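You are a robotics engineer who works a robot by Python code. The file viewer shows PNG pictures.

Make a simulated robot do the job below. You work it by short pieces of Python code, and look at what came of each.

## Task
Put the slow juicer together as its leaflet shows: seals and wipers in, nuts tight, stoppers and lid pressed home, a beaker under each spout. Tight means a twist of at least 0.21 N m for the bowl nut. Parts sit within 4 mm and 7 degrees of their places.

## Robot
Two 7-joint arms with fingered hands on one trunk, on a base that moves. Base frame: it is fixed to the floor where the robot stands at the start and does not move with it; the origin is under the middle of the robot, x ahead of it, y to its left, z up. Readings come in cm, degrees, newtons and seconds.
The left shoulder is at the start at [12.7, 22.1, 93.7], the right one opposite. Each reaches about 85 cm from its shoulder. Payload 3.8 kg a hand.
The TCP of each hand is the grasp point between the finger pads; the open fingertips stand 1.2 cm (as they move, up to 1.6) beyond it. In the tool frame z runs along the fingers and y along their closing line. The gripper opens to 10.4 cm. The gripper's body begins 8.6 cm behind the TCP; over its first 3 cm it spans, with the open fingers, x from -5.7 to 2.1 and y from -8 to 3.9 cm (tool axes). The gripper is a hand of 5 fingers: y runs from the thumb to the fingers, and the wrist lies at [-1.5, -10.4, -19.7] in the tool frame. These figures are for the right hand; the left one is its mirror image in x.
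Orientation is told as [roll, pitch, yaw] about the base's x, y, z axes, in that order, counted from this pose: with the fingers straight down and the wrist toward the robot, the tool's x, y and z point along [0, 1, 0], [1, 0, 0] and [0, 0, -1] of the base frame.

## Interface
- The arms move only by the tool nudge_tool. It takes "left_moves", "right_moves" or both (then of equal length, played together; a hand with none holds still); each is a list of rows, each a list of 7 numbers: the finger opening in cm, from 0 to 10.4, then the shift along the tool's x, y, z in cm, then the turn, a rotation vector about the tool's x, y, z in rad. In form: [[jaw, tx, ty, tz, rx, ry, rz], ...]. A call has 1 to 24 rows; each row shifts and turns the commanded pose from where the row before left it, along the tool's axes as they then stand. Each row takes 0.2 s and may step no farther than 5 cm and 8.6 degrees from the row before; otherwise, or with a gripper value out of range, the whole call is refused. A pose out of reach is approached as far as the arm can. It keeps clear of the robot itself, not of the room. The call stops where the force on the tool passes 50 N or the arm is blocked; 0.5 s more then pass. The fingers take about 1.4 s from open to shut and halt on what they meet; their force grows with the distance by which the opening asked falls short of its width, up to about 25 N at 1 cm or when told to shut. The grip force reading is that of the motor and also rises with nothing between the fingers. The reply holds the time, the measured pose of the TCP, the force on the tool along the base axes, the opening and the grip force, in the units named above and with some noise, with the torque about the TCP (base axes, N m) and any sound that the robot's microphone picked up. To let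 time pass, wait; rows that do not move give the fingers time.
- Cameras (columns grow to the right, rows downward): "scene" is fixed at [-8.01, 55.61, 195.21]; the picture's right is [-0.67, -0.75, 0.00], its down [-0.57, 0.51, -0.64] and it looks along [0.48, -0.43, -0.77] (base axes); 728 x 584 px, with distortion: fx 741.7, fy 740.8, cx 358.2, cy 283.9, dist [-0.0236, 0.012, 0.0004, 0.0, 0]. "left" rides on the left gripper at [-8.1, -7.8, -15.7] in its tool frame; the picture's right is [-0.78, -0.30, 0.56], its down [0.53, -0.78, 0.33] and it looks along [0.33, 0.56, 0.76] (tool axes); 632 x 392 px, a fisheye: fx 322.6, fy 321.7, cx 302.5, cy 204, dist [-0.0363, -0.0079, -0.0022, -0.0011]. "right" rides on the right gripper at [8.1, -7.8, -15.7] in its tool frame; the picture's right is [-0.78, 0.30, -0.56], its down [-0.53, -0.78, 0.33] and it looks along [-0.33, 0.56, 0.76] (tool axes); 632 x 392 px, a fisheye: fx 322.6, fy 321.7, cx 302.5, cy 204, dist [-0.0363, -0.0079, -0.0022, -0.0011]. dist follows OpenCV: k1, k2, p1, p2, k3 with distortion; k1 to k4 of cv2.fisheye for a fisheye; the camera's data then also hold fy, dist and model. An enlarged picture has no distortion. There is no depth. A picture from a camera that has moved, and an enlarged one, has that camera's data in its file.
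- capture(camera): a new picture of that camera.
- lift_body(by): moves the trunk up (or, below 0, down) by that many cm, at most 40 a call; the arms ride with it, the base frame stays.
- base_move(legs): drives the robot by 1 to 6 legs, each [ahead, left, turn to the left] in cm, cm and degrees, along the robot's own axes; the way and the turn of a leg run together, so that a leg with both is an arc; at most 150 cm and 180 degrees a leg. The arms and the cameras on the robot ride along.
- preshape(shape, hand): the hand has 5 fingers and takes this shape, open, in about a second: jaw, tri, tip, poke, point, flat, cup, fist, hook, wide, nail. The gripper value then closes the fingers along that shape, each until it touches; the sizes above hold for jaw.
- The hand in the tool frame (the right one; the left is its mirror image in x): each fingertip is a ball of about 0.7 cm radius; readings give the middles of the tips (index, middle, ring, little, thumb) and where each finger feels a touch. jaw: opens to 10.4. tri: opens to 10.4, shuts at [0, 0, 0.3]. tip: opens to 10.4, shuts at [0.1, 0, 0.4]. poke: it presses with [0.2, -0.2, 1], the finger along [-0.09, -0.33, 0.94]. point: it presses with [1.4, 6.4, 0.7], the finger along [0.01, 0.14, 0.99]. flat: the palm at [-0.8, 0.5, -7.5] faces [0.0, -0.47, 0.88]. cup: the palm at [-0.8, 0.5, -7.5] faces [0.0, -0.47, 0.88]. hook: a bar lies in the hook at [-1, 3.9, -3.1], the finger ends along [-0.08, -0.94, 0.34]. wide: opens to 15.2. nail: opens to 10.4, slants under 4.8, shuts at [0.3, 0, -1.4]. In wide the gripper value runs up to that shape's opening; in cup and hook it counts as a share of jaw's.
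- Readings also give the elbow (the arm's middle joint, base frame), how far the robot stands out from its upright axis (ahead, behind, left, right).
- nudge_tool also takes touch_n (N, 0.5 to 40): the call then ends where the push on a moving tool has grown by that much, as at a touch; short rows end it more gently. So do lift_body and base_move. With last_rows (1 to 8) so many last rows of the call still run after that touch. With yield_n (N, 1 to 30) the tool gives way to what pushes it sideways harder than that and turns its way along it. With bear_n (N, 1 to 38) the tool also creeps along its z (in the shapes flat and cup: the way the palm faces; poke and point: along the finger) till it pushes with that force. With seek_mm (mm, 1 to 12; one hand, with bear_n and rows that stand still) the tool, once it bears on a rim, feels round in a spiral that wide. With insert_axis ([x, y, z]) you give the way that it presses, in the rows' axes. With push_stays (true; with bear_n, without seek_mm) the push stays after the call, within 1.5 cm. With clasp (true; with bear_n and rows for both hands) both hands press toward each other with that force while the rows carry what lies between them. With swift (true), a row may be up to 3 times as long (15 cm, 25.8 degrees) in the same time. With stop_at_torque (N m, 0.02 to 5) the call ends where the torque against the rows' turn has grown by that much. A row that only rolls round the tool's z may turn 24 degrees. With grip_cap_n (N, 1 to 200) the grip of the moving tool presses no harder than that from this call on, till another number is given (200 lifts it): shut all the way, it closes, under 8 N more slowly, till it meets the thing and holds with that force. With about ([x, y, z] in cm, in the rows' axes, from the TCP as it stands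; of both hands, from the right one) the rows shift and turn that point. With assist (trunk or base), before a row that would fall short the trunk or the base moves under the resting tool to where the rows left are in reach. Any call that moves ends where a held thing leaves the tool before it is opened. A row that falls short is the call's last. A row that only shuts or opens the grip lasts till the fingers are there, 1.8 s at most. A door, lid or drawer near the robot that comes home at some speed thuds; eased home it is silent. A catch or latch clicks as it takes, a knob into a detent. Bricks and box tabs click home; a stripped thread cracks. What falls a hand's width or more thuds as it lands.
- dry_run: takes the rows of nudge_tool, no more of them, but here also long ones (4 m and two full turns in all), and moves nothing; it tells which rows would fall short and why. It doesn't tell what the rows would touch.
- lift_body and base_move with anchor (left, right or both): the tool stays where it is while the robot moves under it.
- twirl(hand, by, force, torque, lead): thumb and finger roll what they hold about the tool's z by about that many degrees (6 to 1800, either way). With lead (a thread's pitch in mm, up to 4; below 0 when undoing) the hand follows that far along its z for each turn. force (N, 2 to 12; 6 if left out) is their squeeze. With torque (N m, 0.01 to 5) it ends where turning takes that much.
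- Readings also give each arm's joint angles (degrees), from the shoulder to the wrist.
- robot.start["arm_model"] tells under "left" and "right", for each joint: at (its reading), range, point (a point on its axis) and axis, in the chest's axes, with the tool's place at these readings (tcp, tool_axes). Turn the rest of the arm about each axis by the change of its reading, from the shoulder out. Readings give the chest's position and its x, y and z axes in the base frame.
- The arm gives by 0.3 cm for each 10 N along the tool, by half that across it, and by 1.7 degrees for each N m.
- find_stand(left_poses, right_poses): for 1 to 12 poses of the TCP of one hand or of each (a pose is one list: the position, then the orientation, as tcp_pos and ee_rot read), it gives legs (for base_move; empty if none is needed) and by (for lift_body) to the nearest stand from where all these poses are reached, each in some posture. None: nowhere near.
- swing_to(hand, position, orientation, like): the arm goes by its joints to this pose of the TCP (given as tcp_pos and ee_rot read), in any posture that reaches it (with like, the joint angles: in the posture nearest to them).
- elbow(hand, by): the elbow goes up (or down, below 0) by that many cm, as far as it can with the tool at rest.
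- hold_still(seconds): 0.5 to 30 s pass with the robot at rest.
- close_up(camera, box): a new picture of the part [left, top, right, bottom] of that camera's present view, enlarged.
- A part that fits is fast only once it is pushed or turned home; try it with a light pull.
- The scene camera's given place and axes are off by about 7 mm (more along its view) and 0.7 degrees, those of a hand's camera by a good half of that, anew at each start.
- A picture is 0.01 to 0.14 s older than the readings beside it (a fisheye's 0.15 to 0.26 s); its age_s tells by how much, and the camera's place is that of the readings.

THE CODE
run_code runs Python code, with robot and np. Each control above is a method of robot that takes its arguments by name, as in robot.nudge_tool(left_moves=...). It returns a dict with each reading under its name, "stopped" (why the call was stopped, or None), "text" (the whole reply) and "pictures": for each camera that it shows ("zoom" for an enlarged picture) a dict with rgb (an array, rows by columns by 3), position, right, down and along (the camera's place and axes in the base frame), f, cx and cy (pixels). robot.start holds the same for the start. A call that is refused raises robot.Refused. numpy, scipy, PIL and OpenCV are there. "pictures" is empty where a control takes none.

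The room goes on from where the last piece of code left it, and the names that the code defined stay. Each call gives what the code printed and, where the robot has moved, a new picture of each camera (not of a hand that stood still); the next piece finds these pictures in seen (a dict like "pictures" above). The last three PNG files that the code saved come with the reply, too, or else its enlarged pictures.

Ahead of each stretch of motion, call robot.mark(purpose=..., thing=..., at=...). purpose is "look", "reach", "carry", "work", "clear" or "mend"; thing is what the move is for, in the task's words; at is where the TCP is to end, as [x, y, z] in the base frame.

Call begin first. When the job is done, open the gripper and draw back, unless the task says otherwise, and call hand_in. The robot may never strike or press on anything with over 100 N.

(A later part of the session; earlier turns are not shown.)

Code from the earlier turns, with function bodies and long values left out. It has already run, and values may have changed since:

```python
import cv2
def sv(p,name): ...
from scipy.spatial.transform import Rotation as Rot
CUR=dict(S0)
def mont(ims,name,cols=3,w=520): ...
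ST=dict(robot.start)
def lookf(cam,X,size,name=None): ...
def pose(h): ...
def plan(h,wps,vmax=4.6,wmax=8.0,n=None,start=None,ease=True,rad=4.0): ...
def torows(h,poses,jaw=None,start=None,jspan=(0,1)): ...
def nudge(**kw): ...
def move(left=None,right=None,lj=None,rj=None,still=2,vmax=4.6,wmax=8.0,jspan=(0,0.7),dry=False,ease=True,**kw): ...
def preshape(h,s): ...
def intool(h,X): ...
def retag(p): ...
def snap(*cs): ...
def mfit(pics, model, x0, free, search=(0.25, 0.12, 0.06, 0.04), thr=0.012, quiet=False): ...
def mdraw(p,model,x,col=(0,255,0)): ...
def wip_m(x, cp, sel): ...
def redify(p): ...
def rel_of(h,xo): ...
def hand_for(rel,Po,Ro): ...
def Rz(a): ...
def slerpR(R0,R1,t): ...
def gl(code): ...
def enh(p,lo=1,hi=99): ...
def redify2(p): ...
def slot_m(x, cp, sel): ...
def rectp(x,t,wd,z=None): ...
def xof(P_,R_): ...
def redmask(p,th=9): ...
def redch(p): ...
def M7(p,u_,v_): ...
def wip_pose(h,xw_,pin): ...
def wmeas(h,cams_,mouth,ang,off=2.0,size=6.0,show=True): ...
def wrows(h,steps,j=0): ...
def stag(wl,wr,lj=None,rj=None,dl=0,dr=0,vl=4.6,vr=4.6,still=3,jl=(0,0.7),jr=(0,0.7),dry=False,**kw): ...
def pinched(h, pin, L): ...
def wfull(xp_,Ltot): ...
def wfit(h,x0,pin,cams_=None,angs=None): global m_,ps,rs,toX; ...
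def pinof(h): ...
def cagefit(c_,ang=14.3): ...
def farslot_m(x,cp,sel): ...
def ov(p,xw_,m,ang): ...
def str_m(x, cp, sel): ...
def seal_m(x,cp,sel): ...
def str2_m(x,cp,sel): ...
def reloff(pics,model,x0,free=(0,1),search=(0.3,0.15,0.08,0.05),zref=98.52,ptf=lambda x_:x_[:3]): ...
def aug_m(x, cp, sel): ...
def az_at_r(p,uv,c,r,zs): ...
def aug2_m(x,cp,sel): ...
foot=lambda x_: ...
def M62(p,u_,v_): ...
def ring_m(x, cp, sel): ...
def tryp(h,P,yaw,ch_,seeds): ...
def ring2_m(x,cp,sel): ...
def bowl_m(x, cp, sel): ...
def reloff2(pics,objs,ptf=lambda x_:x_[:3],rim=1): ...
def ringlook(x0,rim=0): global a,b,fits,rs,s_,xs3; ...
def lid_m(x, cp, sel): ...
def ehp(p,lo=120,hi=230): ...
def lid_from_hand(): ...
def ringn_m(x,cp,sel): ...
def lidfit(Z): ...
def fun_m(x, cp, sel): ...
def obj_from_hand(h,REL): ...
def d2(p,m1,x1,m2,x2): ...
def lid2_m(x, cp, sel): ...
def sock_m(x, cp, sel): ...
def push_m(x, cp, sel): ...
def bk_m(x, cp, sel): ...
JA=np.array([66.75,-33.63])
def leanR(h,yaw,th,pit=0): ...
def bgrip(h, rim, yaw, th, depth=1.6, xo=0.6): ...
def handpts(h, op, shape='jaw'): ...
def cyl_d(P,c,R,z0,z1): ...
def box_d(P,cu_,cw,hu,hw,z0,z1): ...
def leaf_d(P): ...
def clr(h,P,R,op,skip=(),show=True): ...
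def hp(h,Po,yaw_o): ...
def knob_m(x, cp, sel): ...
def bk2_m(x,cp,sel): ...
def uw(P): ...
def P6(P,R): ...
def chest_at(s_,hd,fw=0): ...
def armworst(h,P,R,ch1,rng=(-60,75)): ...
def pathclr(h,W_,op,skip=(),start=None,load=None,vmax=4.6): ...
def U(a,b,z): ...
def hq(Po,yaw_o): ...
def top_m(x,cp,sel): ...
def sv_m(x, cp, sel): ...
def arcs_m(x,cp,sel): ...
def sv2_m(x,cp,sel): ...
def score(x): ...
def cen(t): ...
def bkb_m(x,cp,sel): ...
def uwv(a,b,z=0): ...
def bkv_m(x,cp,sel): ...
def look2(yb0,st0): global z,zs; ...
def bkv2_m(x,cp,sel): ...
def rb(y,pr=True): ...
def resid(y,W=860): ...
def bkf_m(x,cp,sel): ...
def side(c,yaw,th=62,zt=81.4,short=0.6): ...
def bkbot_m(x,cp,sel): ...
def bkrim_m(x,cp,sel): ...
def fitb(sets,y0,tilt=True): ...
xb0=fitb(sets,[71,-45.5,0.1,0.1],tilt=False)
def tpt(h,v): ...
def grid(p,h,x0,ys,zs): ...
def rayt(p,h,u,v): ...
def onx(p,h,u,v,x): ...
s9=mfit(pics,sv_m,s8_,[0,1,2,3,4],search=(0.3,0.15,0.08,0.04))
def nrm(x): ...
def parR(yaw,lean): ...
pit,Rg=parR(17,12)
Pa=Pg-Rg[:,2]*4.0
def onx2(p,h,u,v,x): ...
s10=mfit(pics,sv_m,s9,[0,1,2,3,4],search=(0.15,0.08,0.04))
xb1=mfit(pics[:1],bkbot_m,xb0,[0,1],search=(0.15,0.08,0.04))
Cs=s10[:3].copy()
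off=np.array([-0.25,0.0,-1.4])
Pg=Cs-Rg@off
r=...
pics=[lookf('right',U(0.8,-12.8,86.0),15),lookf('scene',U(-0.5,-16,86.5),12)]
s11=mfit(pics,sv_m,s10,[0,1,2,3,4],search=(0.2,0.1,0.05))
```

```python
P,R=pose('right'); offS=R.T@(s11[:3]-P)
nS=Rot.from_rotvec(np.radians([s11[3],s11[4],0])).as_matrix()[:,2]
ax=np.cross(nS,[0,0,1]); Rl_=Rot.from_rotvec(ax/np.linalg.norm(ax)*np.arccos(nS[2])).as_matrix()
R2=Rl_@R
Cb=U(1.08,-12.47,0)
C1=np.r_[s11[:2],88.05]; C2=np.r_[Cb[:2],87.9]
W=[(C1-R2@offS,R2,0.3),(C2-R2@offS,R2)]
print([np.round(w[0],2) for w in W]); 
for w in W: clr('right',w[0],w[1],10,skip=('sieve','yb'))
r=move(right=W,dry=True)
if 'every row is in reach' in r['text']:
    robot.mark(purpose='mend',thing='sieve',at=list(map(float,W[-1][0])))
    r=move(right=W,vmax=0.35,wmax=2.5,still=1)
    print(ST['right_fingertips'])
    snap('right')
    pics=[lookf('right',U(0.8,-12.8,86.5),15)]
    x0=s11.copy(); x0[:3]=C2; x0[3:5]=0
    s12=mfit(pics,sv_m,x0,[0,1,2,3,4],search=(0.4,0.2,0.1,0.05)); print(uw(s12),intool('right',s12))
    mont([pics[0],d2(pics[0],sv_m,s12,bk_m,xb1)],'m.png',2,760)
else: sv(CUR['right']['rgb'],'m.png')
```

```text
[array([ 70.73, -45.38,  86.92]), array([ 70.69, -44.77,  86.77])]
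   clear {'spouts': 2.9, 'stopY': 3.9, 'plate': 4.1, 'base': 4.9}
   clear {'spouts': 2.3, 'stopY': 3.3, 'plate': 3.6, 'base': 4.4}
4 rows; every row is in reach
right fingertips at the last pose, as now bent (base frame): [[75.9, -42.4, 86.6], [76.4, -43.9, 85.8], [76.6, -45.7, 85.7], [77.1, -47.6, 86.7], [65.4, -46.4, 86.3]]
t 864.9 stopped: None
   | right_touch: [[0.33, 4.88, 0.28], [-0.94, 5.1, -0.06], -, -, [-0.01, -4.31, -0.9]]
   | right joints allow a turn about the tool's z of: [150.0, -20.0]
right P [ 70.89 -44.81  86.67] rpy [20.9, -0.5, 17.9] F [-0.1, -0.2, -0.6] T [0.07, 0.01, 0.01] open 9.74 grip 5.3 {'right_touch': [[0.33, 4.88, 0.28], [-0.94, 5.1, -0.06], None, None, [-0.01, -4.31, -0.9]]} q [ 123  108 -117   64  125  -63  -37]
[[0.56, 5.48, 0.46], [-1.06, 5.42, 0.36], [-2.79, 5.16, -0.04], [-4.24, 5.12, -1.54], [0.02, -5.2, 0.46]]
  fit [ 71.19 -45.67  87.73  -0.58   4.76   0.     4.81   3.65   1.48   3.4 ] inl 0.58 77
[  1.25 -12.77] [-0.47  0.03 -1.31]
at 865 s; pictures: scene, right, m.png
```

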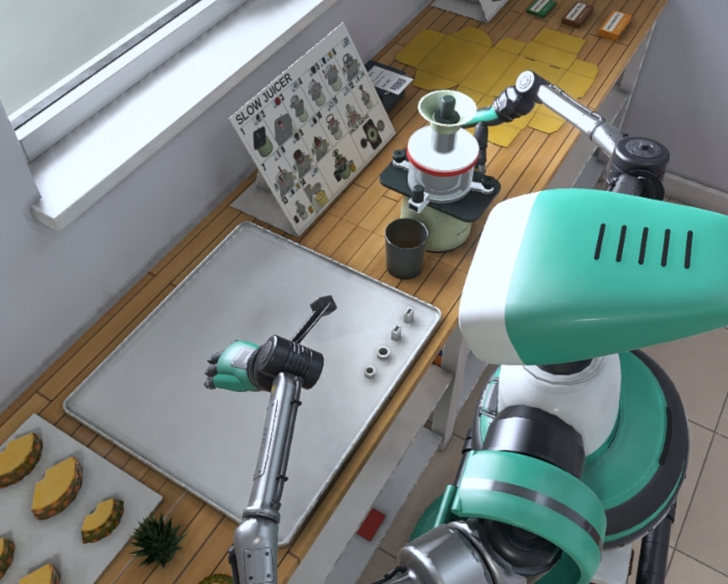

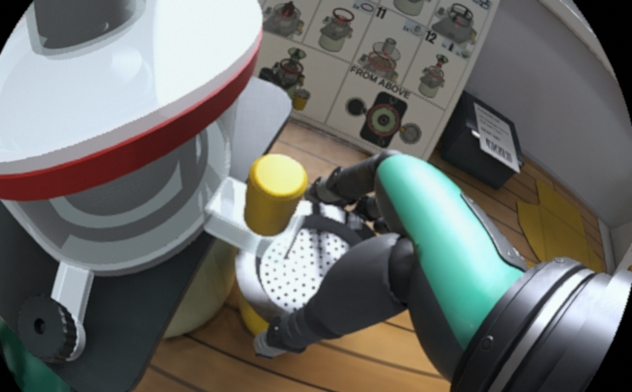

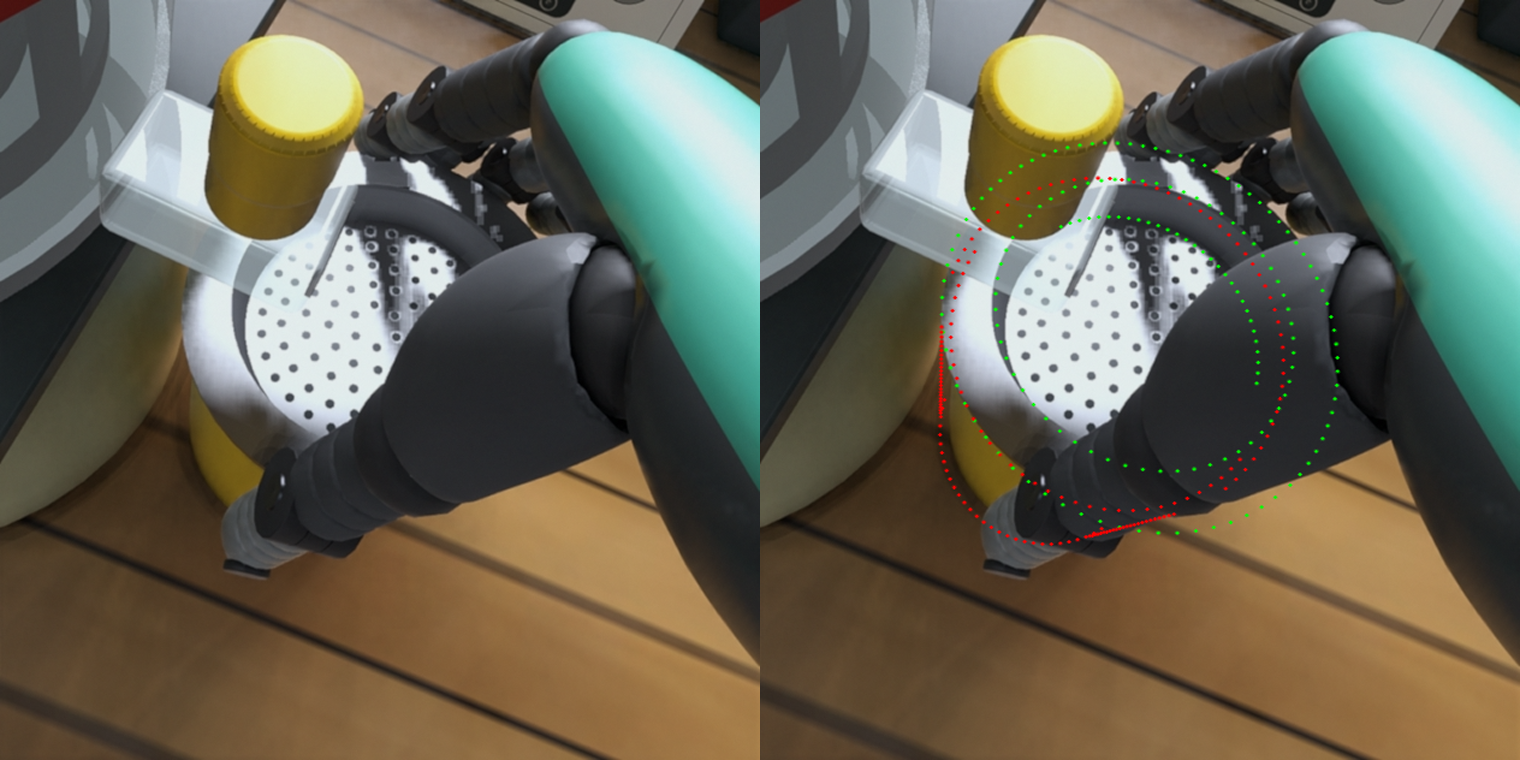

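```python
P,R=pose('right')
for t in ST['right_touch']:
    if t is not None: X=P+R@np.array(t); print(uw(X),X[2].round(2))
best=[]
for dz in (-0.9,-0.5):
  for ry in (5,9):
    x0=s12.copy(); x0[2]+=dz; x0[4]=ry; x0[:2]+=np.array([0.15,0.2])
    s=mfit(pics,sv_m,x0,[0,1,2,3,4],search=(0.25,0.12,0.06,0.04)); print(uw(s),intool('right',s).round(2)); best.append(s)
im=cv2.resize(pics[0]['rgb'],None,fx=2.4,fy=2.4,interpolation=cv2.INTER_CUBIC)
sv(im[:1300,200:1400],'m.png')
mont([mdraw(pics[0],sv_m,best[0]),mdraw(pics[0],sv_m,best[3])],'m2.png',2,760)
```

```text
[  6.03 -11.18] 86.57
[  6.33 -12.47] 86.44
[ -3.11 -12.44] 87.47
  fit [ 71.54 -45.45  86.59  -1.6    4.15   0.     4.81   3.65   1.48   3.4 ] inl 0.63 87
[  1.65 -12.64] [-0.78  0.43 -0.21]
  fit [ 71.53 -45.46  86.4   -1.7    6.82   0.     4.81   3.65   1.48   3.4 ] inl 0.59 75
[  1.64 -12.65] [-0.86  0.41 -0.03]
  fit [ 71.46 -45.48  87.09  -5.12   3.72   0.     4.81   3.65   1.48   3.4 ] inl 0.66 92
[  1.56 -12.65] [-0.61  0.34 -0.68]
  fit [ 71.44 -45.42  86.95  -0.81   5.78   0.     4.81   3.65   1.48   3.4 ] inl 0.61 87
[  1.55 -12.6 ] [-0.61  0.33 -0.53]
at 865 s; pictures: m.png, m2.png
```

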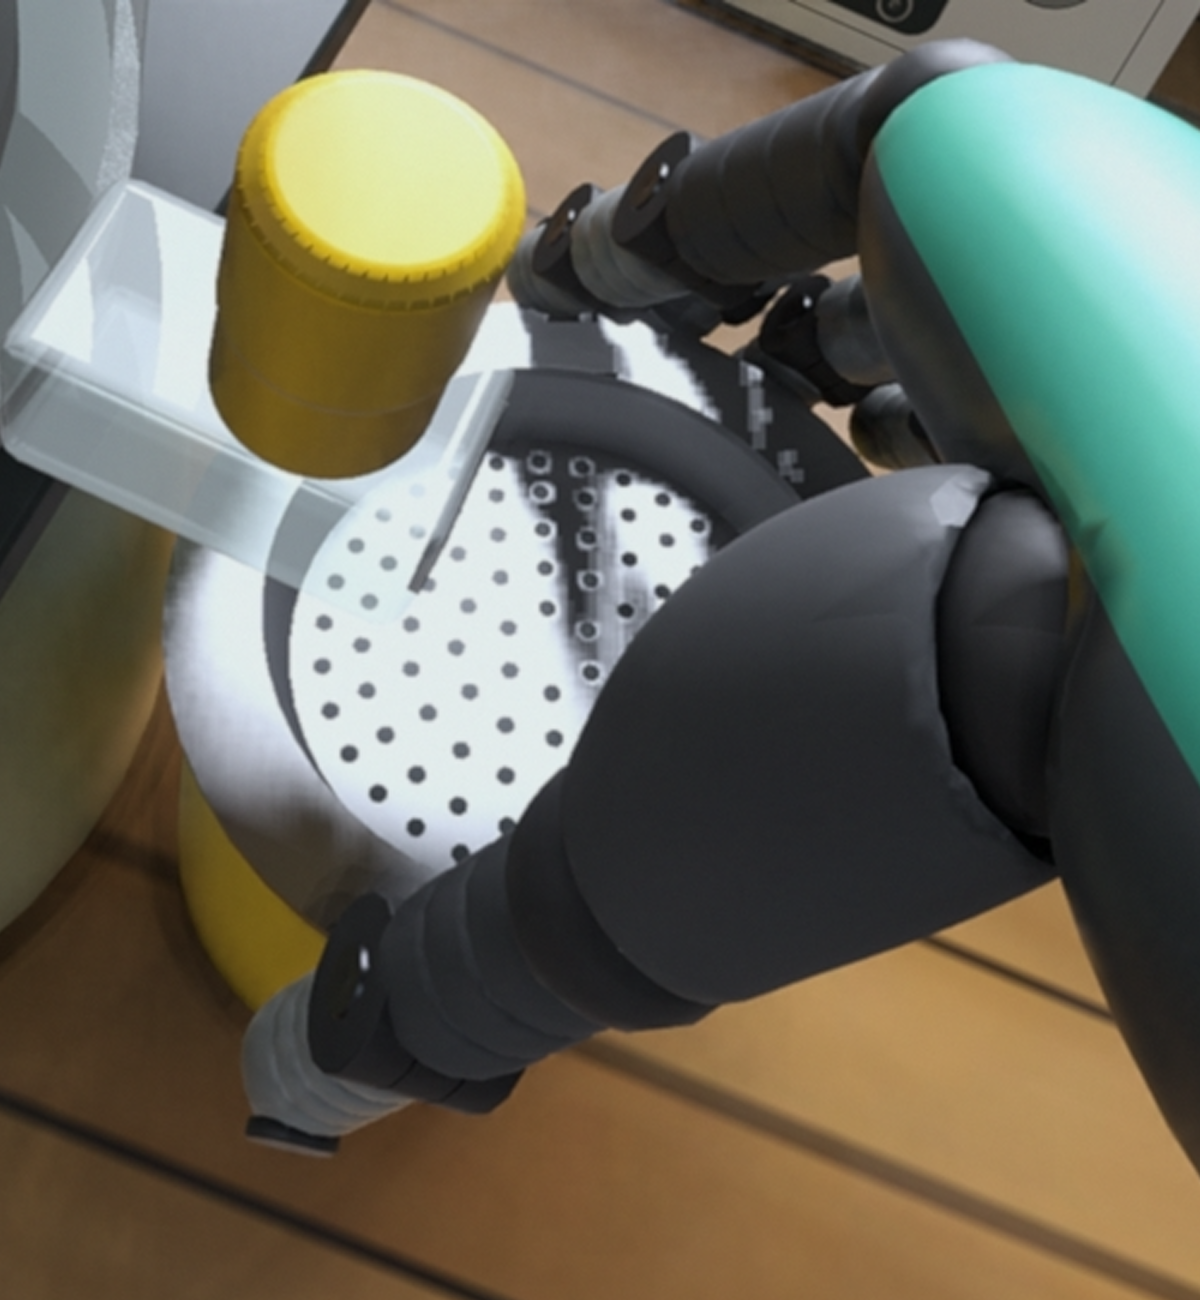

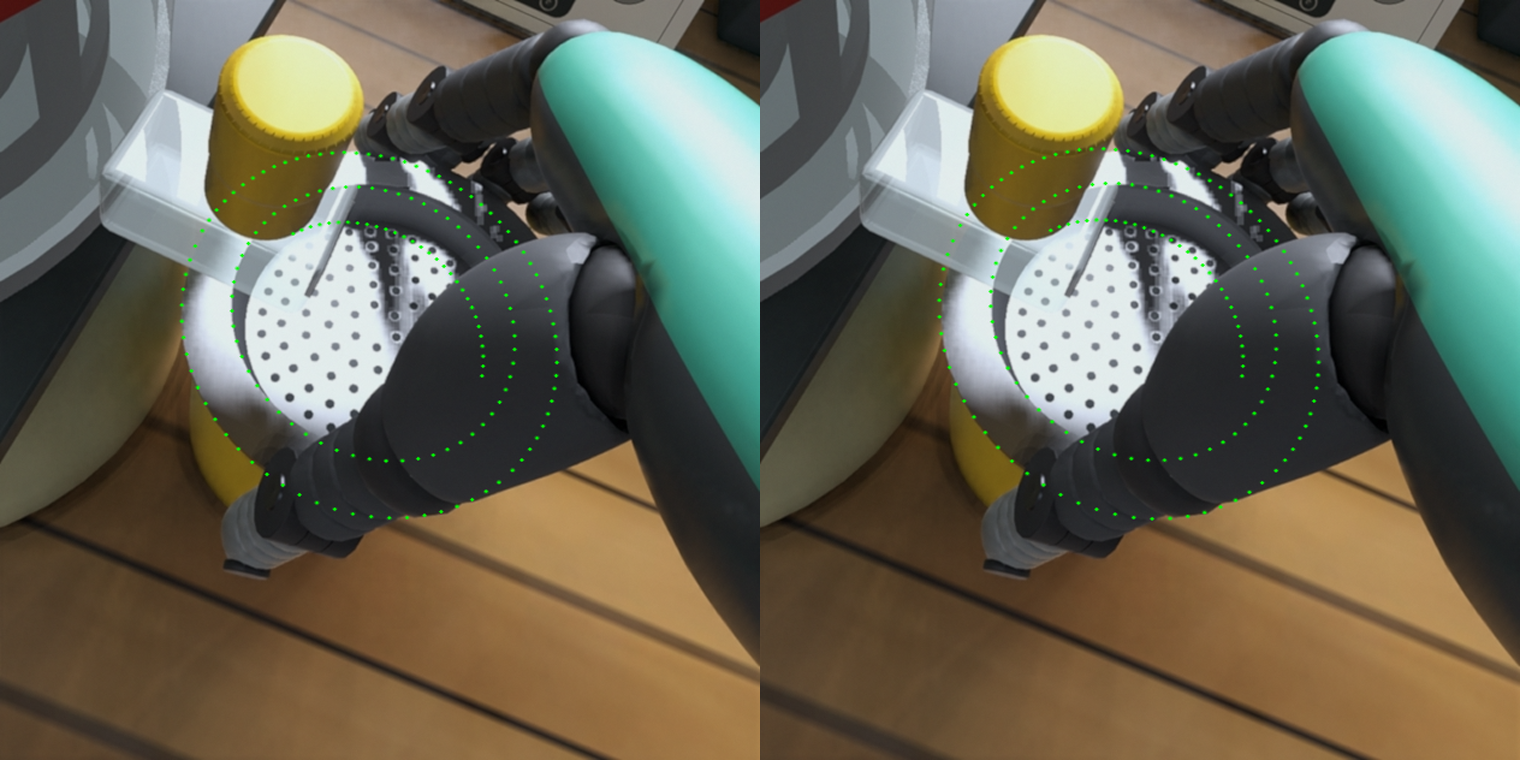

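```python
for d in ([0,0],[0.1,-0.3],[0.4,-0.3]):
    x0=xb1.copy(); x0[:2]+=d
    xb2=mfit(pics,bkbot_m,x0,[0,1],search=(0.25,0.12,0.06,0.04)); print(uw(xb2))
q=dict(seen['right']); q['cam']='right'; q=retag(q)
print(q.get('age_s'),pics[0].get('age_s'),np.round(np.array(q['position'])-np.array(pics[0]['position']),2))
xb3=mfit([q],bkbot_m,xb2,[0,1],search=(0.25,0.12,0.06)); print(uw(xb3))
s13=mfit([q],sv_m,best[3],[0,1,2,3,4],search=(0.25,0.12,0.06)); print(uw(s13))
im=d2(q,sv_m,s13,bk_m,xb3)
mont([mdraw(pics[0],bk_m,xb2),cv2.resize(im[140:370,190:420],None,fx=3,fy=3,interpolation=cv2.INTER_CUBIC)],'m.png',2,760)
```

```text
fit [ 71.13 -45.52  85.98   0.     0.     0.     4.43   4.19  10.1    3.85] inl 0.43 23
[  1.23 -12.61]
  fit [ 71.11 -45.74  85.98   0.     0.     0.     4.43   4.19  10.1    3.85] inl 0.66 32
[  1.16 -12.82]
  fit [ 71.55 -45.38  85.98   0.     0.     0.     4.43   4.19  10.1    3.85] inl 0.84 31
[  1.67 -12.58]
0.222 0.214 [0. 0. 0.]
  fit [ 71.52 -45.27  85.98   0.     0.     0.     4.43   4.19  10.1    3.85] inl 0.31 32
[  1.68 -12.46]
  fit [ 71.52 -45.36  86.8   -0.13   4.03   0.     4.81   3.65   1.48   3.4 ] inl 0.41 113
[  1.65 -12.56]
at 865 s; pictures: m.png
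```

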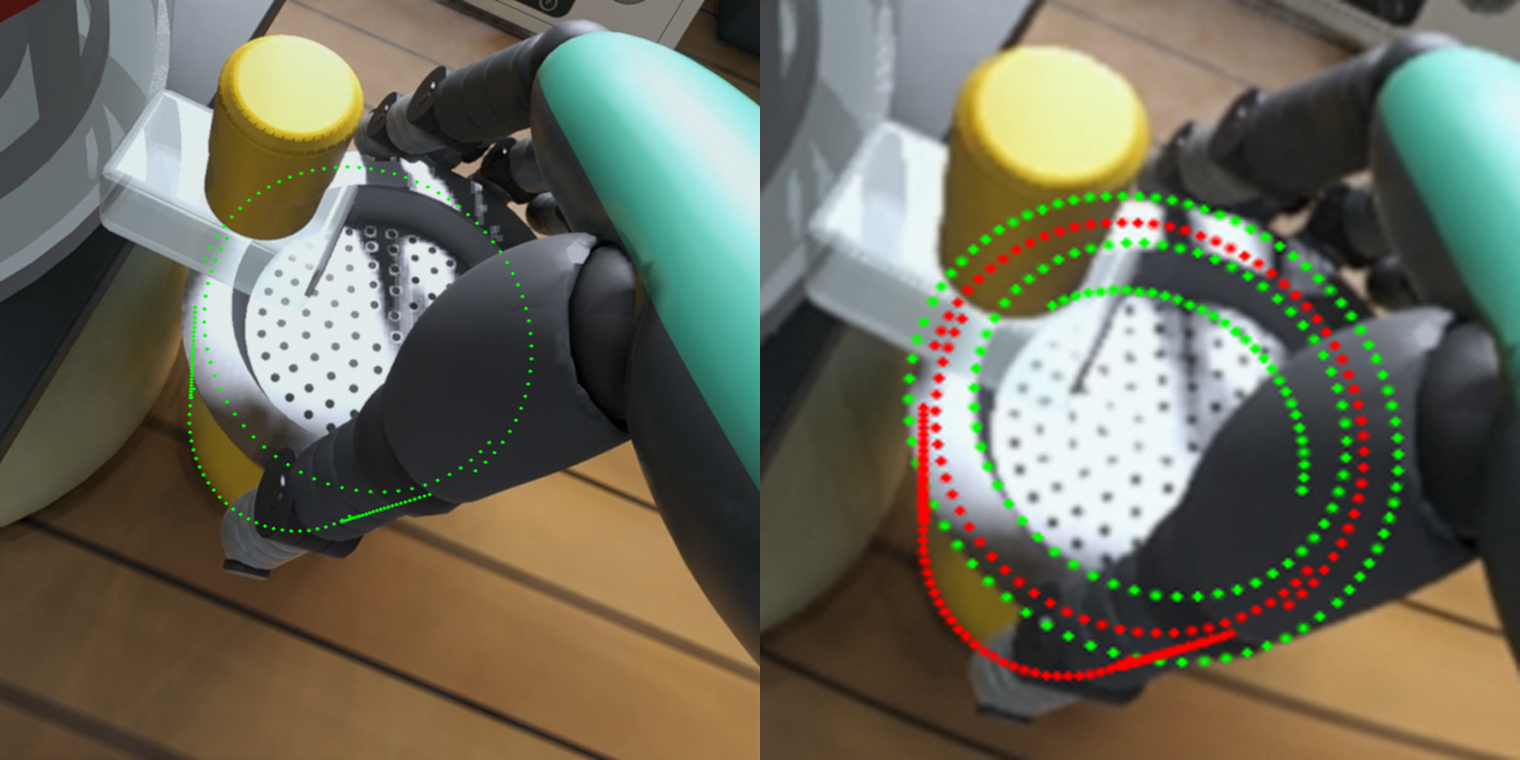

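```python
P,R=pose('right'); C=U(1.58,-12.58,86.95); offS=R.T@(C-P)
nS=uwv(0.10,0.0,0.995); ax=np.cross(nS,[0,0,1]); R3=Rot.from_rotvec(ax/np.linalg.norm(ax)*np.radians(4.5)).as_matrix()@R
C3=U(1.58,-12.58,86.15); P3=C3-R3@offS
robot.mark(purpose='mend',thing='sieve',at=list(map(float,P3)))
rows=torows('right',plan('right',[(P3,R3)],0.3,2.0))
rows+= [[8.9,0,0,0,0,0,0],[10.0,0,0,0,0,0,0],[10.8,0,0,0,0,0,0],[11.2,0,0,0,0,0,0],[11.2,0,0,0,0,0,0],[11.2,0,0,0,0,0,0]]
r=nudge(right_moves=rows)
print(ST['right_fingertips'])
snap('scene','right')
pics=[lookf('right',U(1.2,-12.6,85.5),15),lookf('scene',U(-0.5,-16,86.0),12)]
x0=s12.copy(); x0[:3]=C3; x0[3:5]=0
s14=mfit(pics,sv_m,x0,[0,1,2,3,4],search=(0.3,0.15,0.08,0.04)); print(uw(s14),intool('right',s14))
xb4=mfit(pics[:1],bkbot_m,xb2,[0,1],search=(0.25,0.12,0.06,0.04)); print(uw(xb4))
mont([pics[0],pics[1],d2(pics[0],sv_m,s14,bk_m,xb4),d2(pics[1],sv_m,s14,bk_m,xb4)],'m.png',2,760)
```

```text
t 872.8 stopped: None
   | left_mean force: [-0.05, -0.06, -0.02]
   | right_mean force: [0.21, -0.02, 0.11]
   | right joints allow a turn about the tool's z of: [160.0, -20.0]
right P [ 70.66 -44.79  85.62] rpy [20.8, -5.1, 17.8] F [0.5, 0.8, 0.2] T [-0.03, -0.03, 0.04] open 11.25 grip 0.1 {} q [ 126  111 -120   66  128  -60  -42]
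[[0.6, 6.18, 0.03], [-1.11, 6.36, 0.17], [-2.89, 6.3, -0.22], [-4.23, 5.8, -1.99], [0.04, -6.31, -0.12]]
  fit [ 71.21 -45.52  86.2   -1.66  -0.2    0.     4.81   3.65   1.48   3.4 ] inl 0.71 136
[  1.31 -12.63] [-0.62  0.35 -0.82]
  fit [ 71.28 -45.49  85.98   0.     0.     0.     4.43   4.19  10.1    3.85] inl 0.74 34
[  1.39 -12.62]
at 874 s; pictures: scene, right, m.png
```

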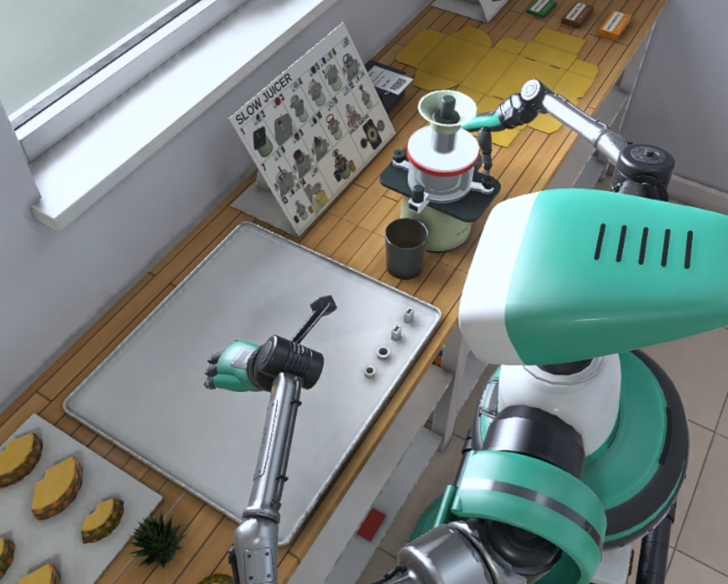

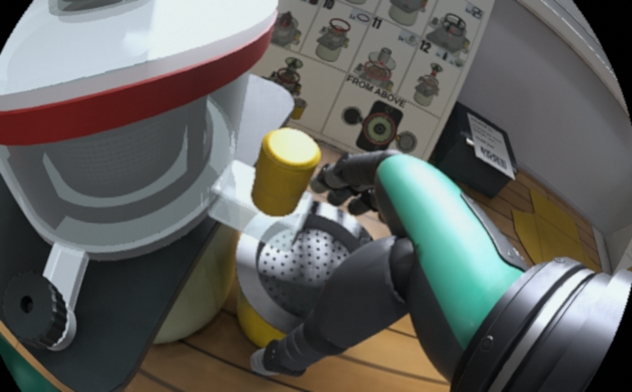

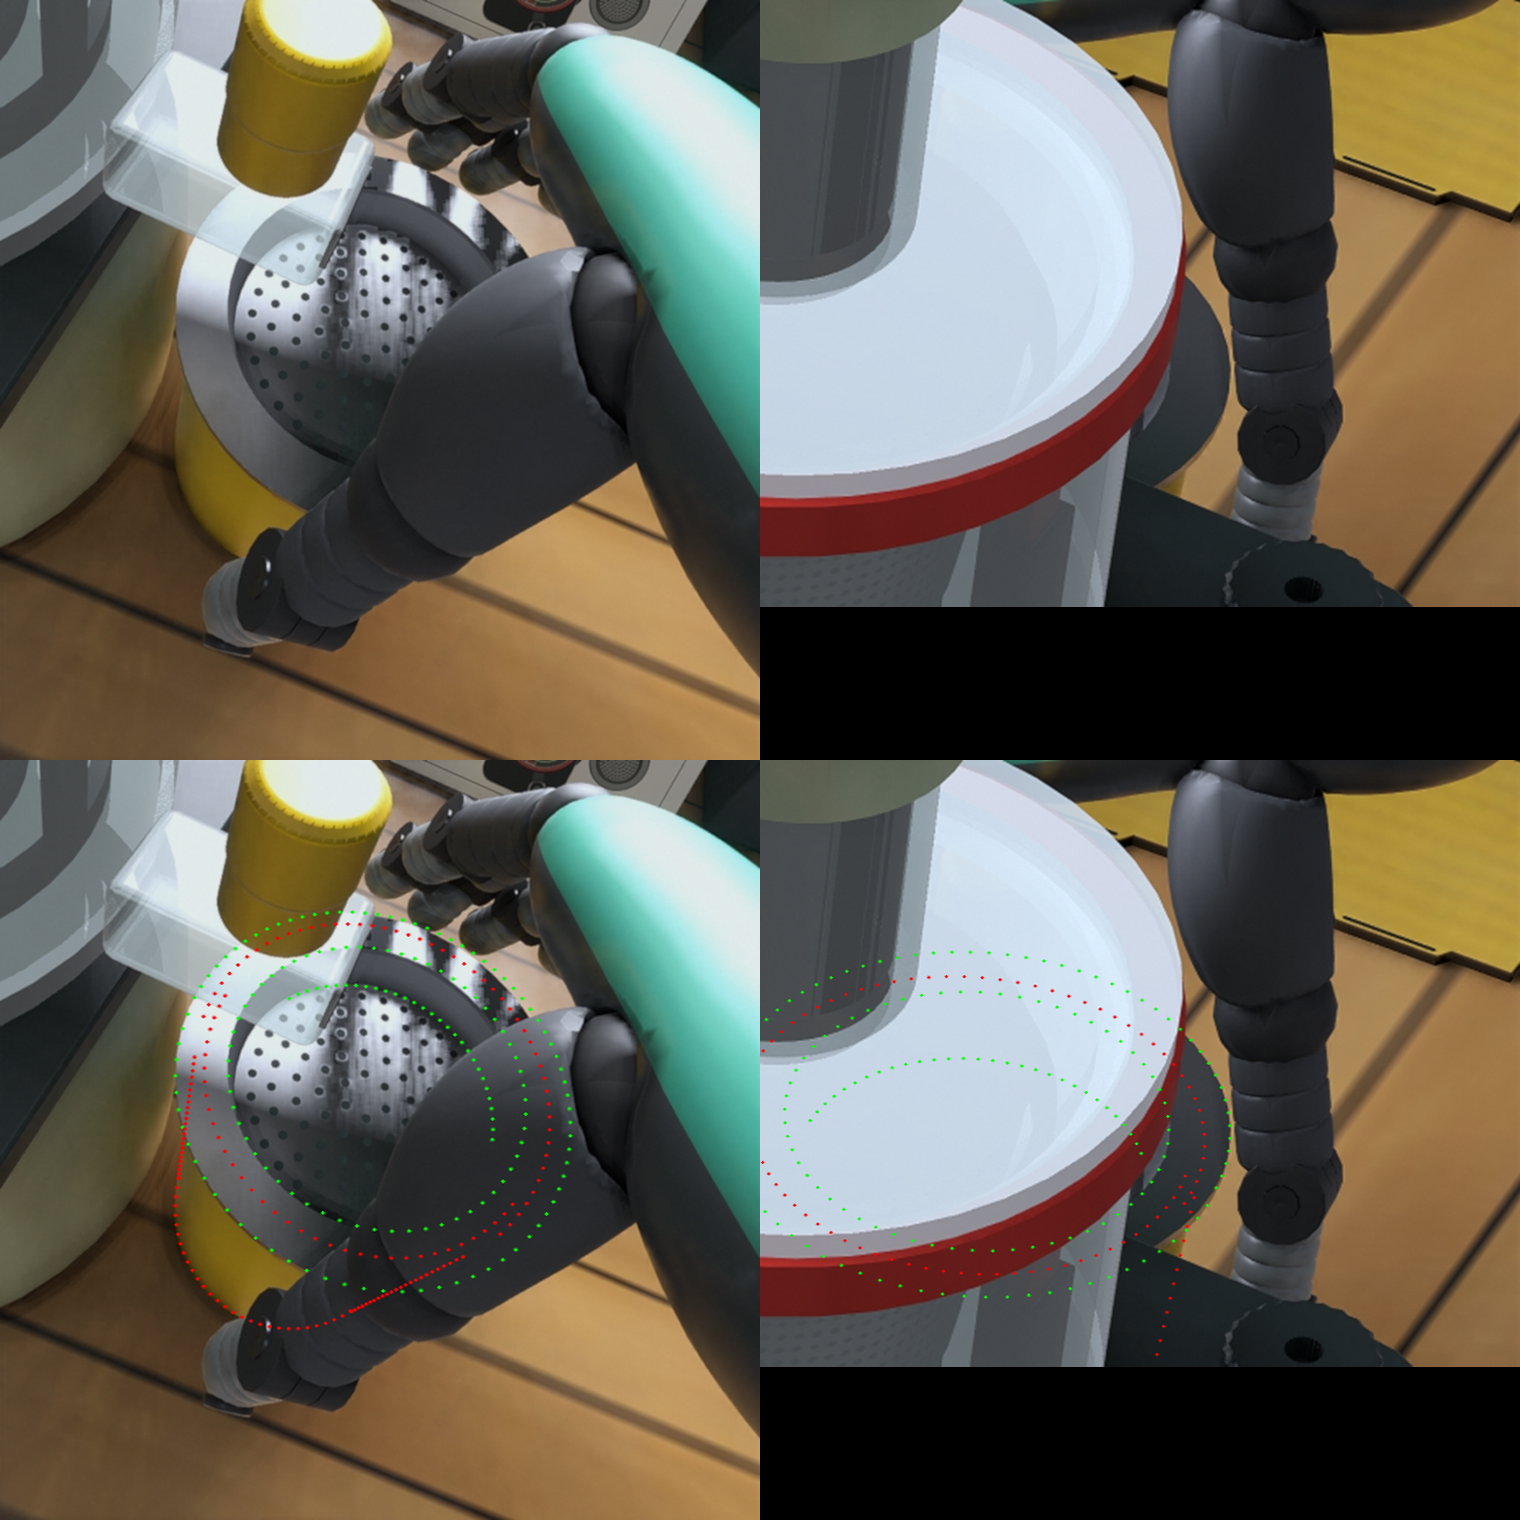

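```python
C=np.r_[s14[:2],86.15]; R4=leanR('right',18,19,0.5); off4=np.array([-0.25,0.05,-1.3]); P4=C-R4@off4
TG=U(-0.05,-13.22,0); dv=np.r_[TG[:2]-xb4[:2],0]; L=np.linalg.norm(dv); dv/=L; print(L,uw(JA+dv[:2]))
P5=P4+dv*(L+0.3)+[0,0,0.1]
clr('right',P4,R4,11,skip=('sieve','yb')); clr('right',P5,R4,10,skip=('sieve','yb'))
r=move(right=[(P4,R4),(P5,R4)],dry=True)
if 'every row is in reach' in r['text']:
    robot.mark(purpose='mend',thing='yellow beaker',at=list(map(float,P5)))
    r=move(right=[(P4,R4)],rj=10.8,vmax=0.4,wmax=2.5,still=0,jspan=(0.4,1))
    r=nudge(right_moves=[[10.1,0,0,0,0,0,0],[9.2,0,0,0,0,0,0],[9.2,0,0,0,0,0,0]],grip_cap_n=3)
    print(ST['right_fingertips'])
    t=ST.get('right_touch')
    if t and t[4] is not None and (t[0] is not None or t[1] is not None):
        r=move(right=[(P5,R4)],vmax=0.25,still=3,touch_n=2.5)
    snap('scene','right')
    pics=[lookf('right',U(0,-13.2,85.0),16),lookf('scene',U(-1.5,-16,86.0),12)]
    x0=s14.copy(); x0[:2]+=dv[:2]*(L+0.3)
    s15=mfit(pics,sv_m,x0,[0,1,2,3,4],search=(0.3,0.15,0.08,0.04)); print(uw(s15),intool('right',s15))
    x0=xb4.copy(); x0[:2]=TG[:2]
    xb5=mfit(pics[:1],bkbot_m,x0,[0,1],search=(0.3,0.12,0.06,0.04)); print(uw(xb5))
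    mont([pics[0],pics[1],d2(pics[0],sv_m,s15,bk_m,xb5),d2(pics[1],sv_m,s15,bk_m,xb5)],'m.png',2,760)
else: sv(CUR['right']['rgb'],'m.png')
```

```text
1.553721031069487 [-0.92 -0.38]
   clear {'spouts': 2.1, 'stopY': 3.1, 'bowl': 3.5, 'plate': 4.2}
   clear {'spouts': 2.6, 'stopY': 3.5, 'base': 4.5, 'plate': 4.9}
4 rows; every row is in reach
right fingertips at the last pose, as now bent (base frame): [[75.3, -43.6, 85.4], [75.8, -45.1, 84.6], [76.3, -46.7, 84.5], [76.5, -48.7, 85.7], [63.5, -48.0, 85.3]]
t 876.8 stopped: None
   | right joints allow a turn about the tool's z of: [150.0, -20.0]
right P [ 71.   -44.85  85.04] rpy [18.8, 0.2, 17.8] F [0.2, 0.6, -0.7] T [0.0, 0.0, 0.01] open 10.68 grip 0.0 {} q [ 123  107 -119   64  125  -60  -38]
t 878.5 stopped: None
   | left_mean force: [0.09, -0.04, -0.07]
   | right_mean force: [0.07, -0.22, 0.55]
   | right_touch: [[0.59, 4.6, -1.05], -, -, -, [0.06, -4.9, -1.16]]
   | right joints allow a turn about the tool's z of: [150.0, -20.0]
right P [ 71.   -44.84  85.08] rpy [18.8, 0.4, 17.9] F [-0.5, 0.0, 1.2] T [0.0, -0.03, -0.03] open 9.7 grip 2.3 {'right_touch': [[0.59, 4.6, -1.05], None, None, None, [0.06, -4.9, -1.16]]} q [ 123  107 -119   64  125  -61  -38]
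[[0.57, 5.7, 0.32], [-1.11, 5.78, 0.35], [-2.8, 5.29, 0.01], [-4.25, 5.33, -1.71], [0.0, -5.76, 0.25]]
t 881.3 stopped: None
   | left_mean force: [0.04, -0.01, 0.03]
   | right_mean force: [0.57, 0.42, 1.77]
   | right_touch: [[0.64, 4.89, -0.81], -, -, -, [0.03, -4.62, -1.0]]
   | right joints allow a turn about the tool's z of: [160.0, -20.0]
right P [ 69.61 -46.07  85.09] rpy [18.8, 0.4, 17.9] F [-0.1, 0.8, 1.4] T [-0.01, -0.03, -0.01] open 9.49 grip 3.1 {'right_touch': [[0.64, 4.89, -0.81], None, None, None, [0.03, -4.62, -1.0]]} q [ 123  110 -117   65  122  -63  -38]
  fit [ 69.79 -46.62  86.34  -0.13   2.08   0.     4.81   3.65   1.48   3.4 ] inl 0.68 156
[ -0.35 -13.33] [-0.14 -0.01 -1.37]
  fit [ 69.95 -46.45  85.98   0.     0.     0.     4.43   4.19  10.1    3.85] inl 0.81 32
[ -0.14 -13.21]
at 882 s; pictures: scene, right, m.png
```

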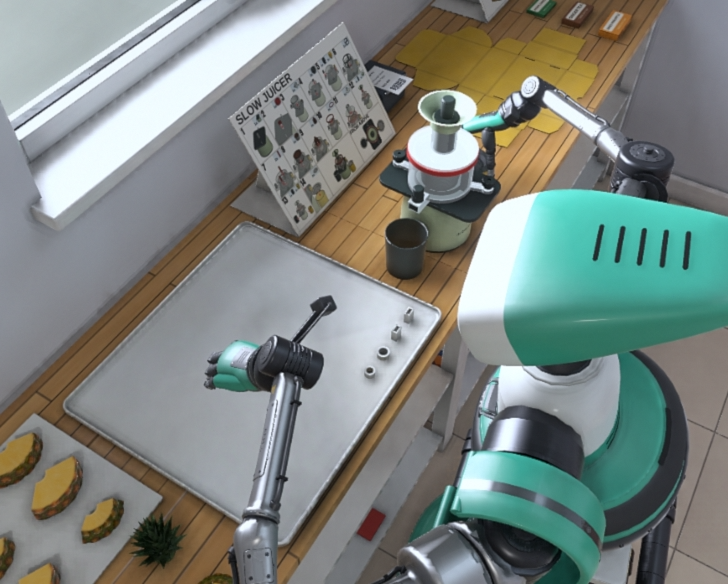

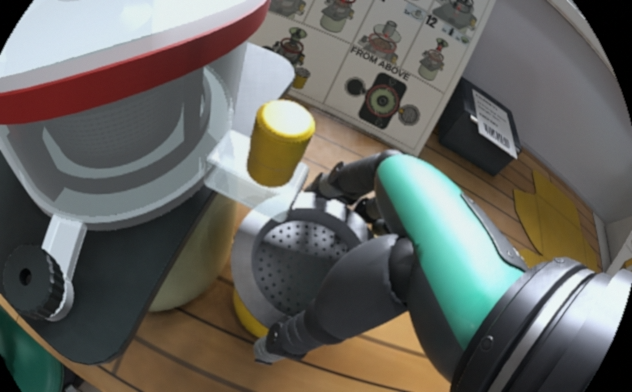

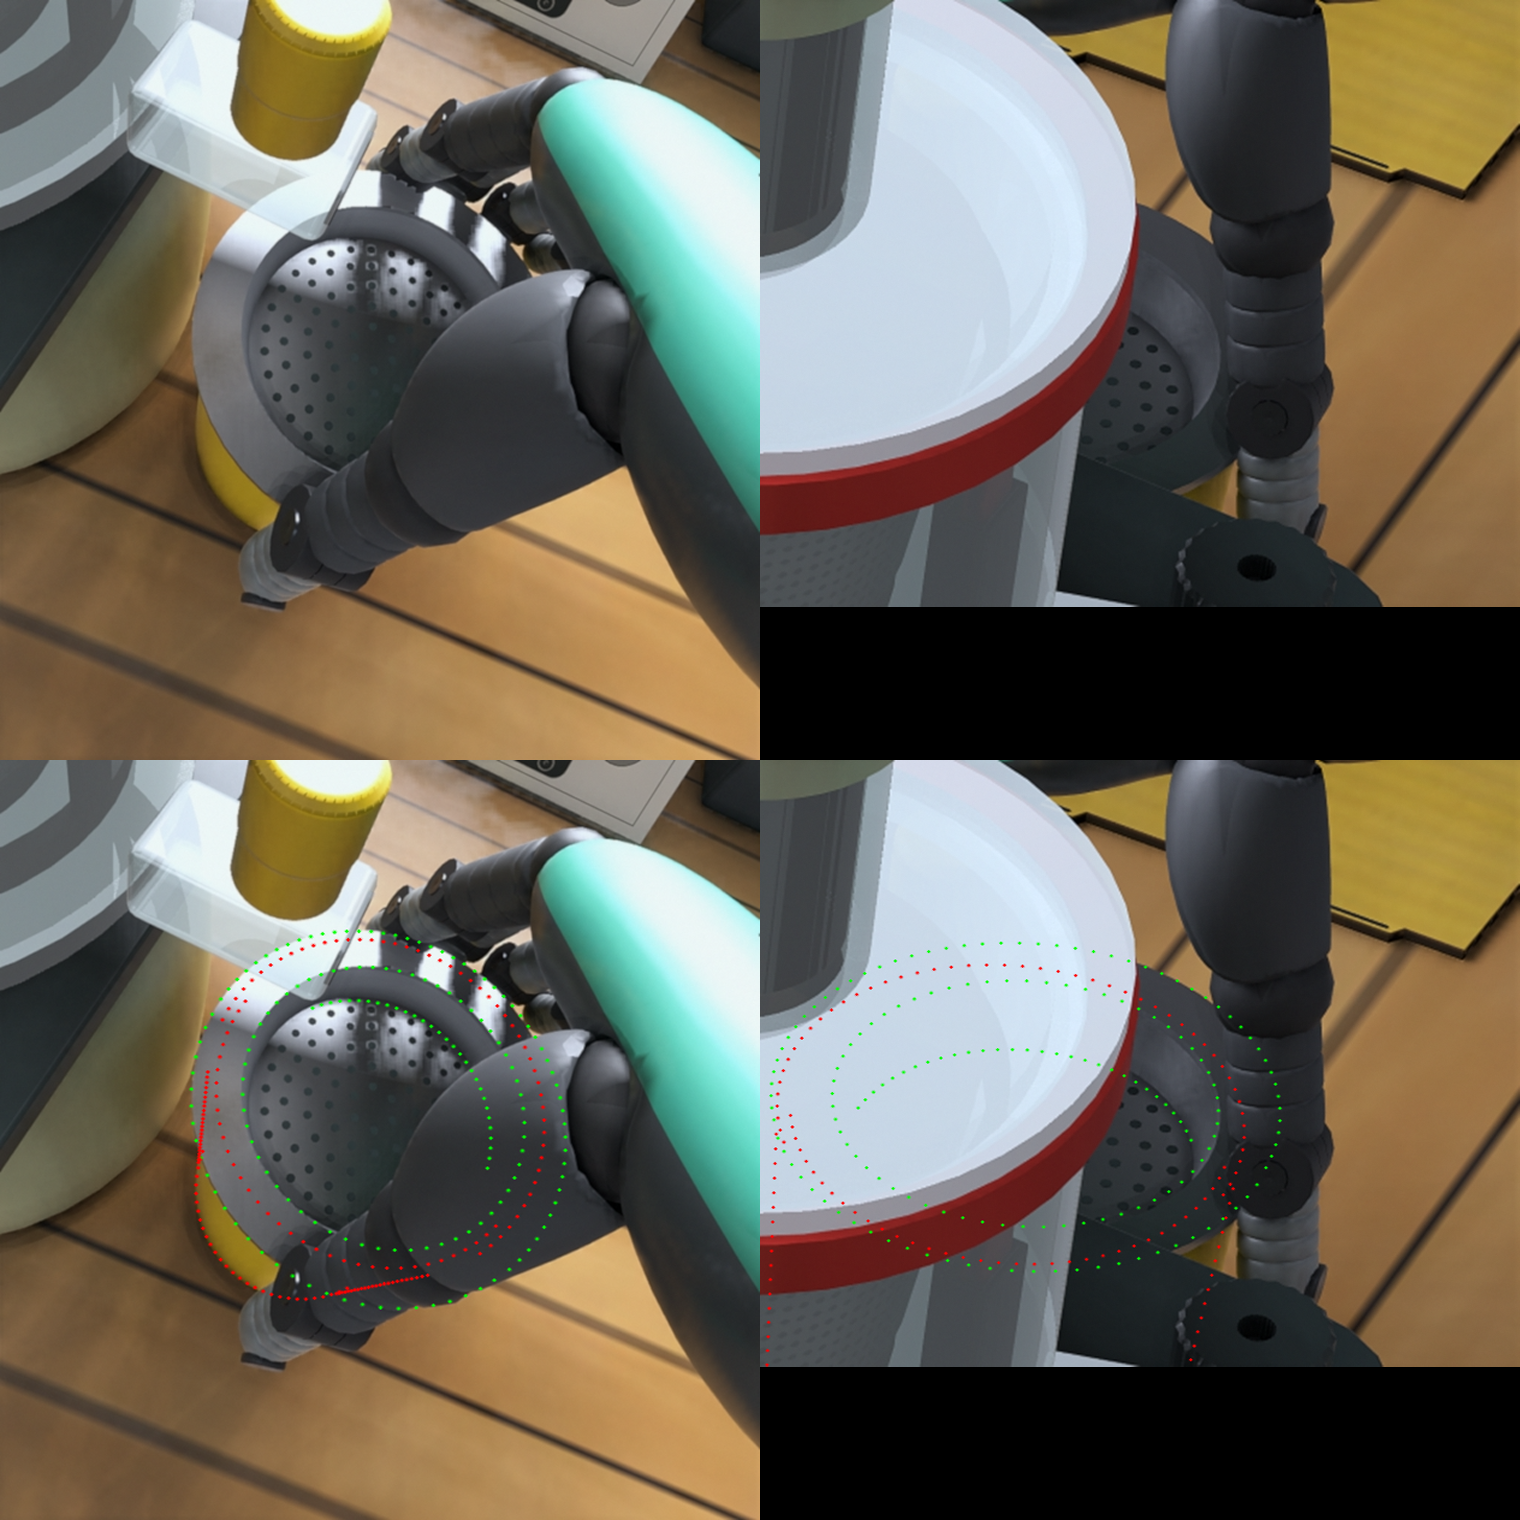

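```python
P,R=pose('right')
robot.mark(purpose='mend',thing='sieve',at=list(map(float,P+uwv(0.2,0.06,0.1))))
rows=wrows('right',[uwv(0.1,0.03,0.08),uwv(0.1,0.03,0.04),[0,0,0]],9.2)+[[j,0,0,0,0,0,0] for j in (10.2,11.0,11.4,11.4,11.4)]
r=nudge(right_moves=rows)
snap('scene','right')
pics=[lookf('right',U(0,-13.2,85.0),16),lookf('scene',U(-1.5,-16,86.0),12)]
s16=mfit(pics,sv_m,s15,[0,1,2,3,4],search=(0.3,0.15,0.08,0.04)); print(uw(s16),intool('right',s16))
x0=s16.copy(); x0[2]=86.17; x0[3:5]=0
for p in pics: print(uw(mfit([p],sv_m,x0,[0,1],search=(0.15,0.08,0.04))))
xb6=mfit(pics[:1],bkbot_m,xb5,[0,1],search=(0.3,0.12,0.06,0.04)); print(uw(xb6))
mont([pics[0],pics[1],d2(pics[0],sv_m,s16,bk_m,xb6),d2(pics[1],sv_m,s16,bk_m,xb6)],'m.png',2,760)
```

```text
t 884.6 stopped: None
   | left_mean force: [-0.08, -0.06, -0.04]
   | right_mean force: [0.15, -0.03, 0.56]
   | right joints allow a turn about the tool's z of: [160.0, -20.0]
right P [ 69.7  -45.97  85.23] rpy [18.8, 0.4, 17.9] F [0.6, -0.2, -0.2] T [0.0, -0.01, 0.02] open 11.5 grip 0.1 {} q [ 123  110 -117   65  122  -63  -38]
  fit [ 69.75 -46.57  86.33  -0.18   1.73   0.     4.81   3.65   1.48   3.4 ] inl 0.73 162
[ -0.37 -13.28] [-0.2  -0.15 -1.23]
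  fit [ 69.81 -46.54  86.17   0.     0.     0.     4.81   3.65   1.48   3.4 ] inl 0.62 112
[ -0.31 -13.26]
  fit [ 69.85 -46.74  86.17   0.     0.     0.     4.81   3.65   1.48   3.4 ] inl 0.88 57
[ -0.31 -13.47]
  fit [ 69.85 -46.45  85.98   0.     0.     0.     4.43   4.19  10.1    3.85] inl 0.88 33
[ -0.24 -13.18]
at 885 s; pictures: scene, right, m.png
```

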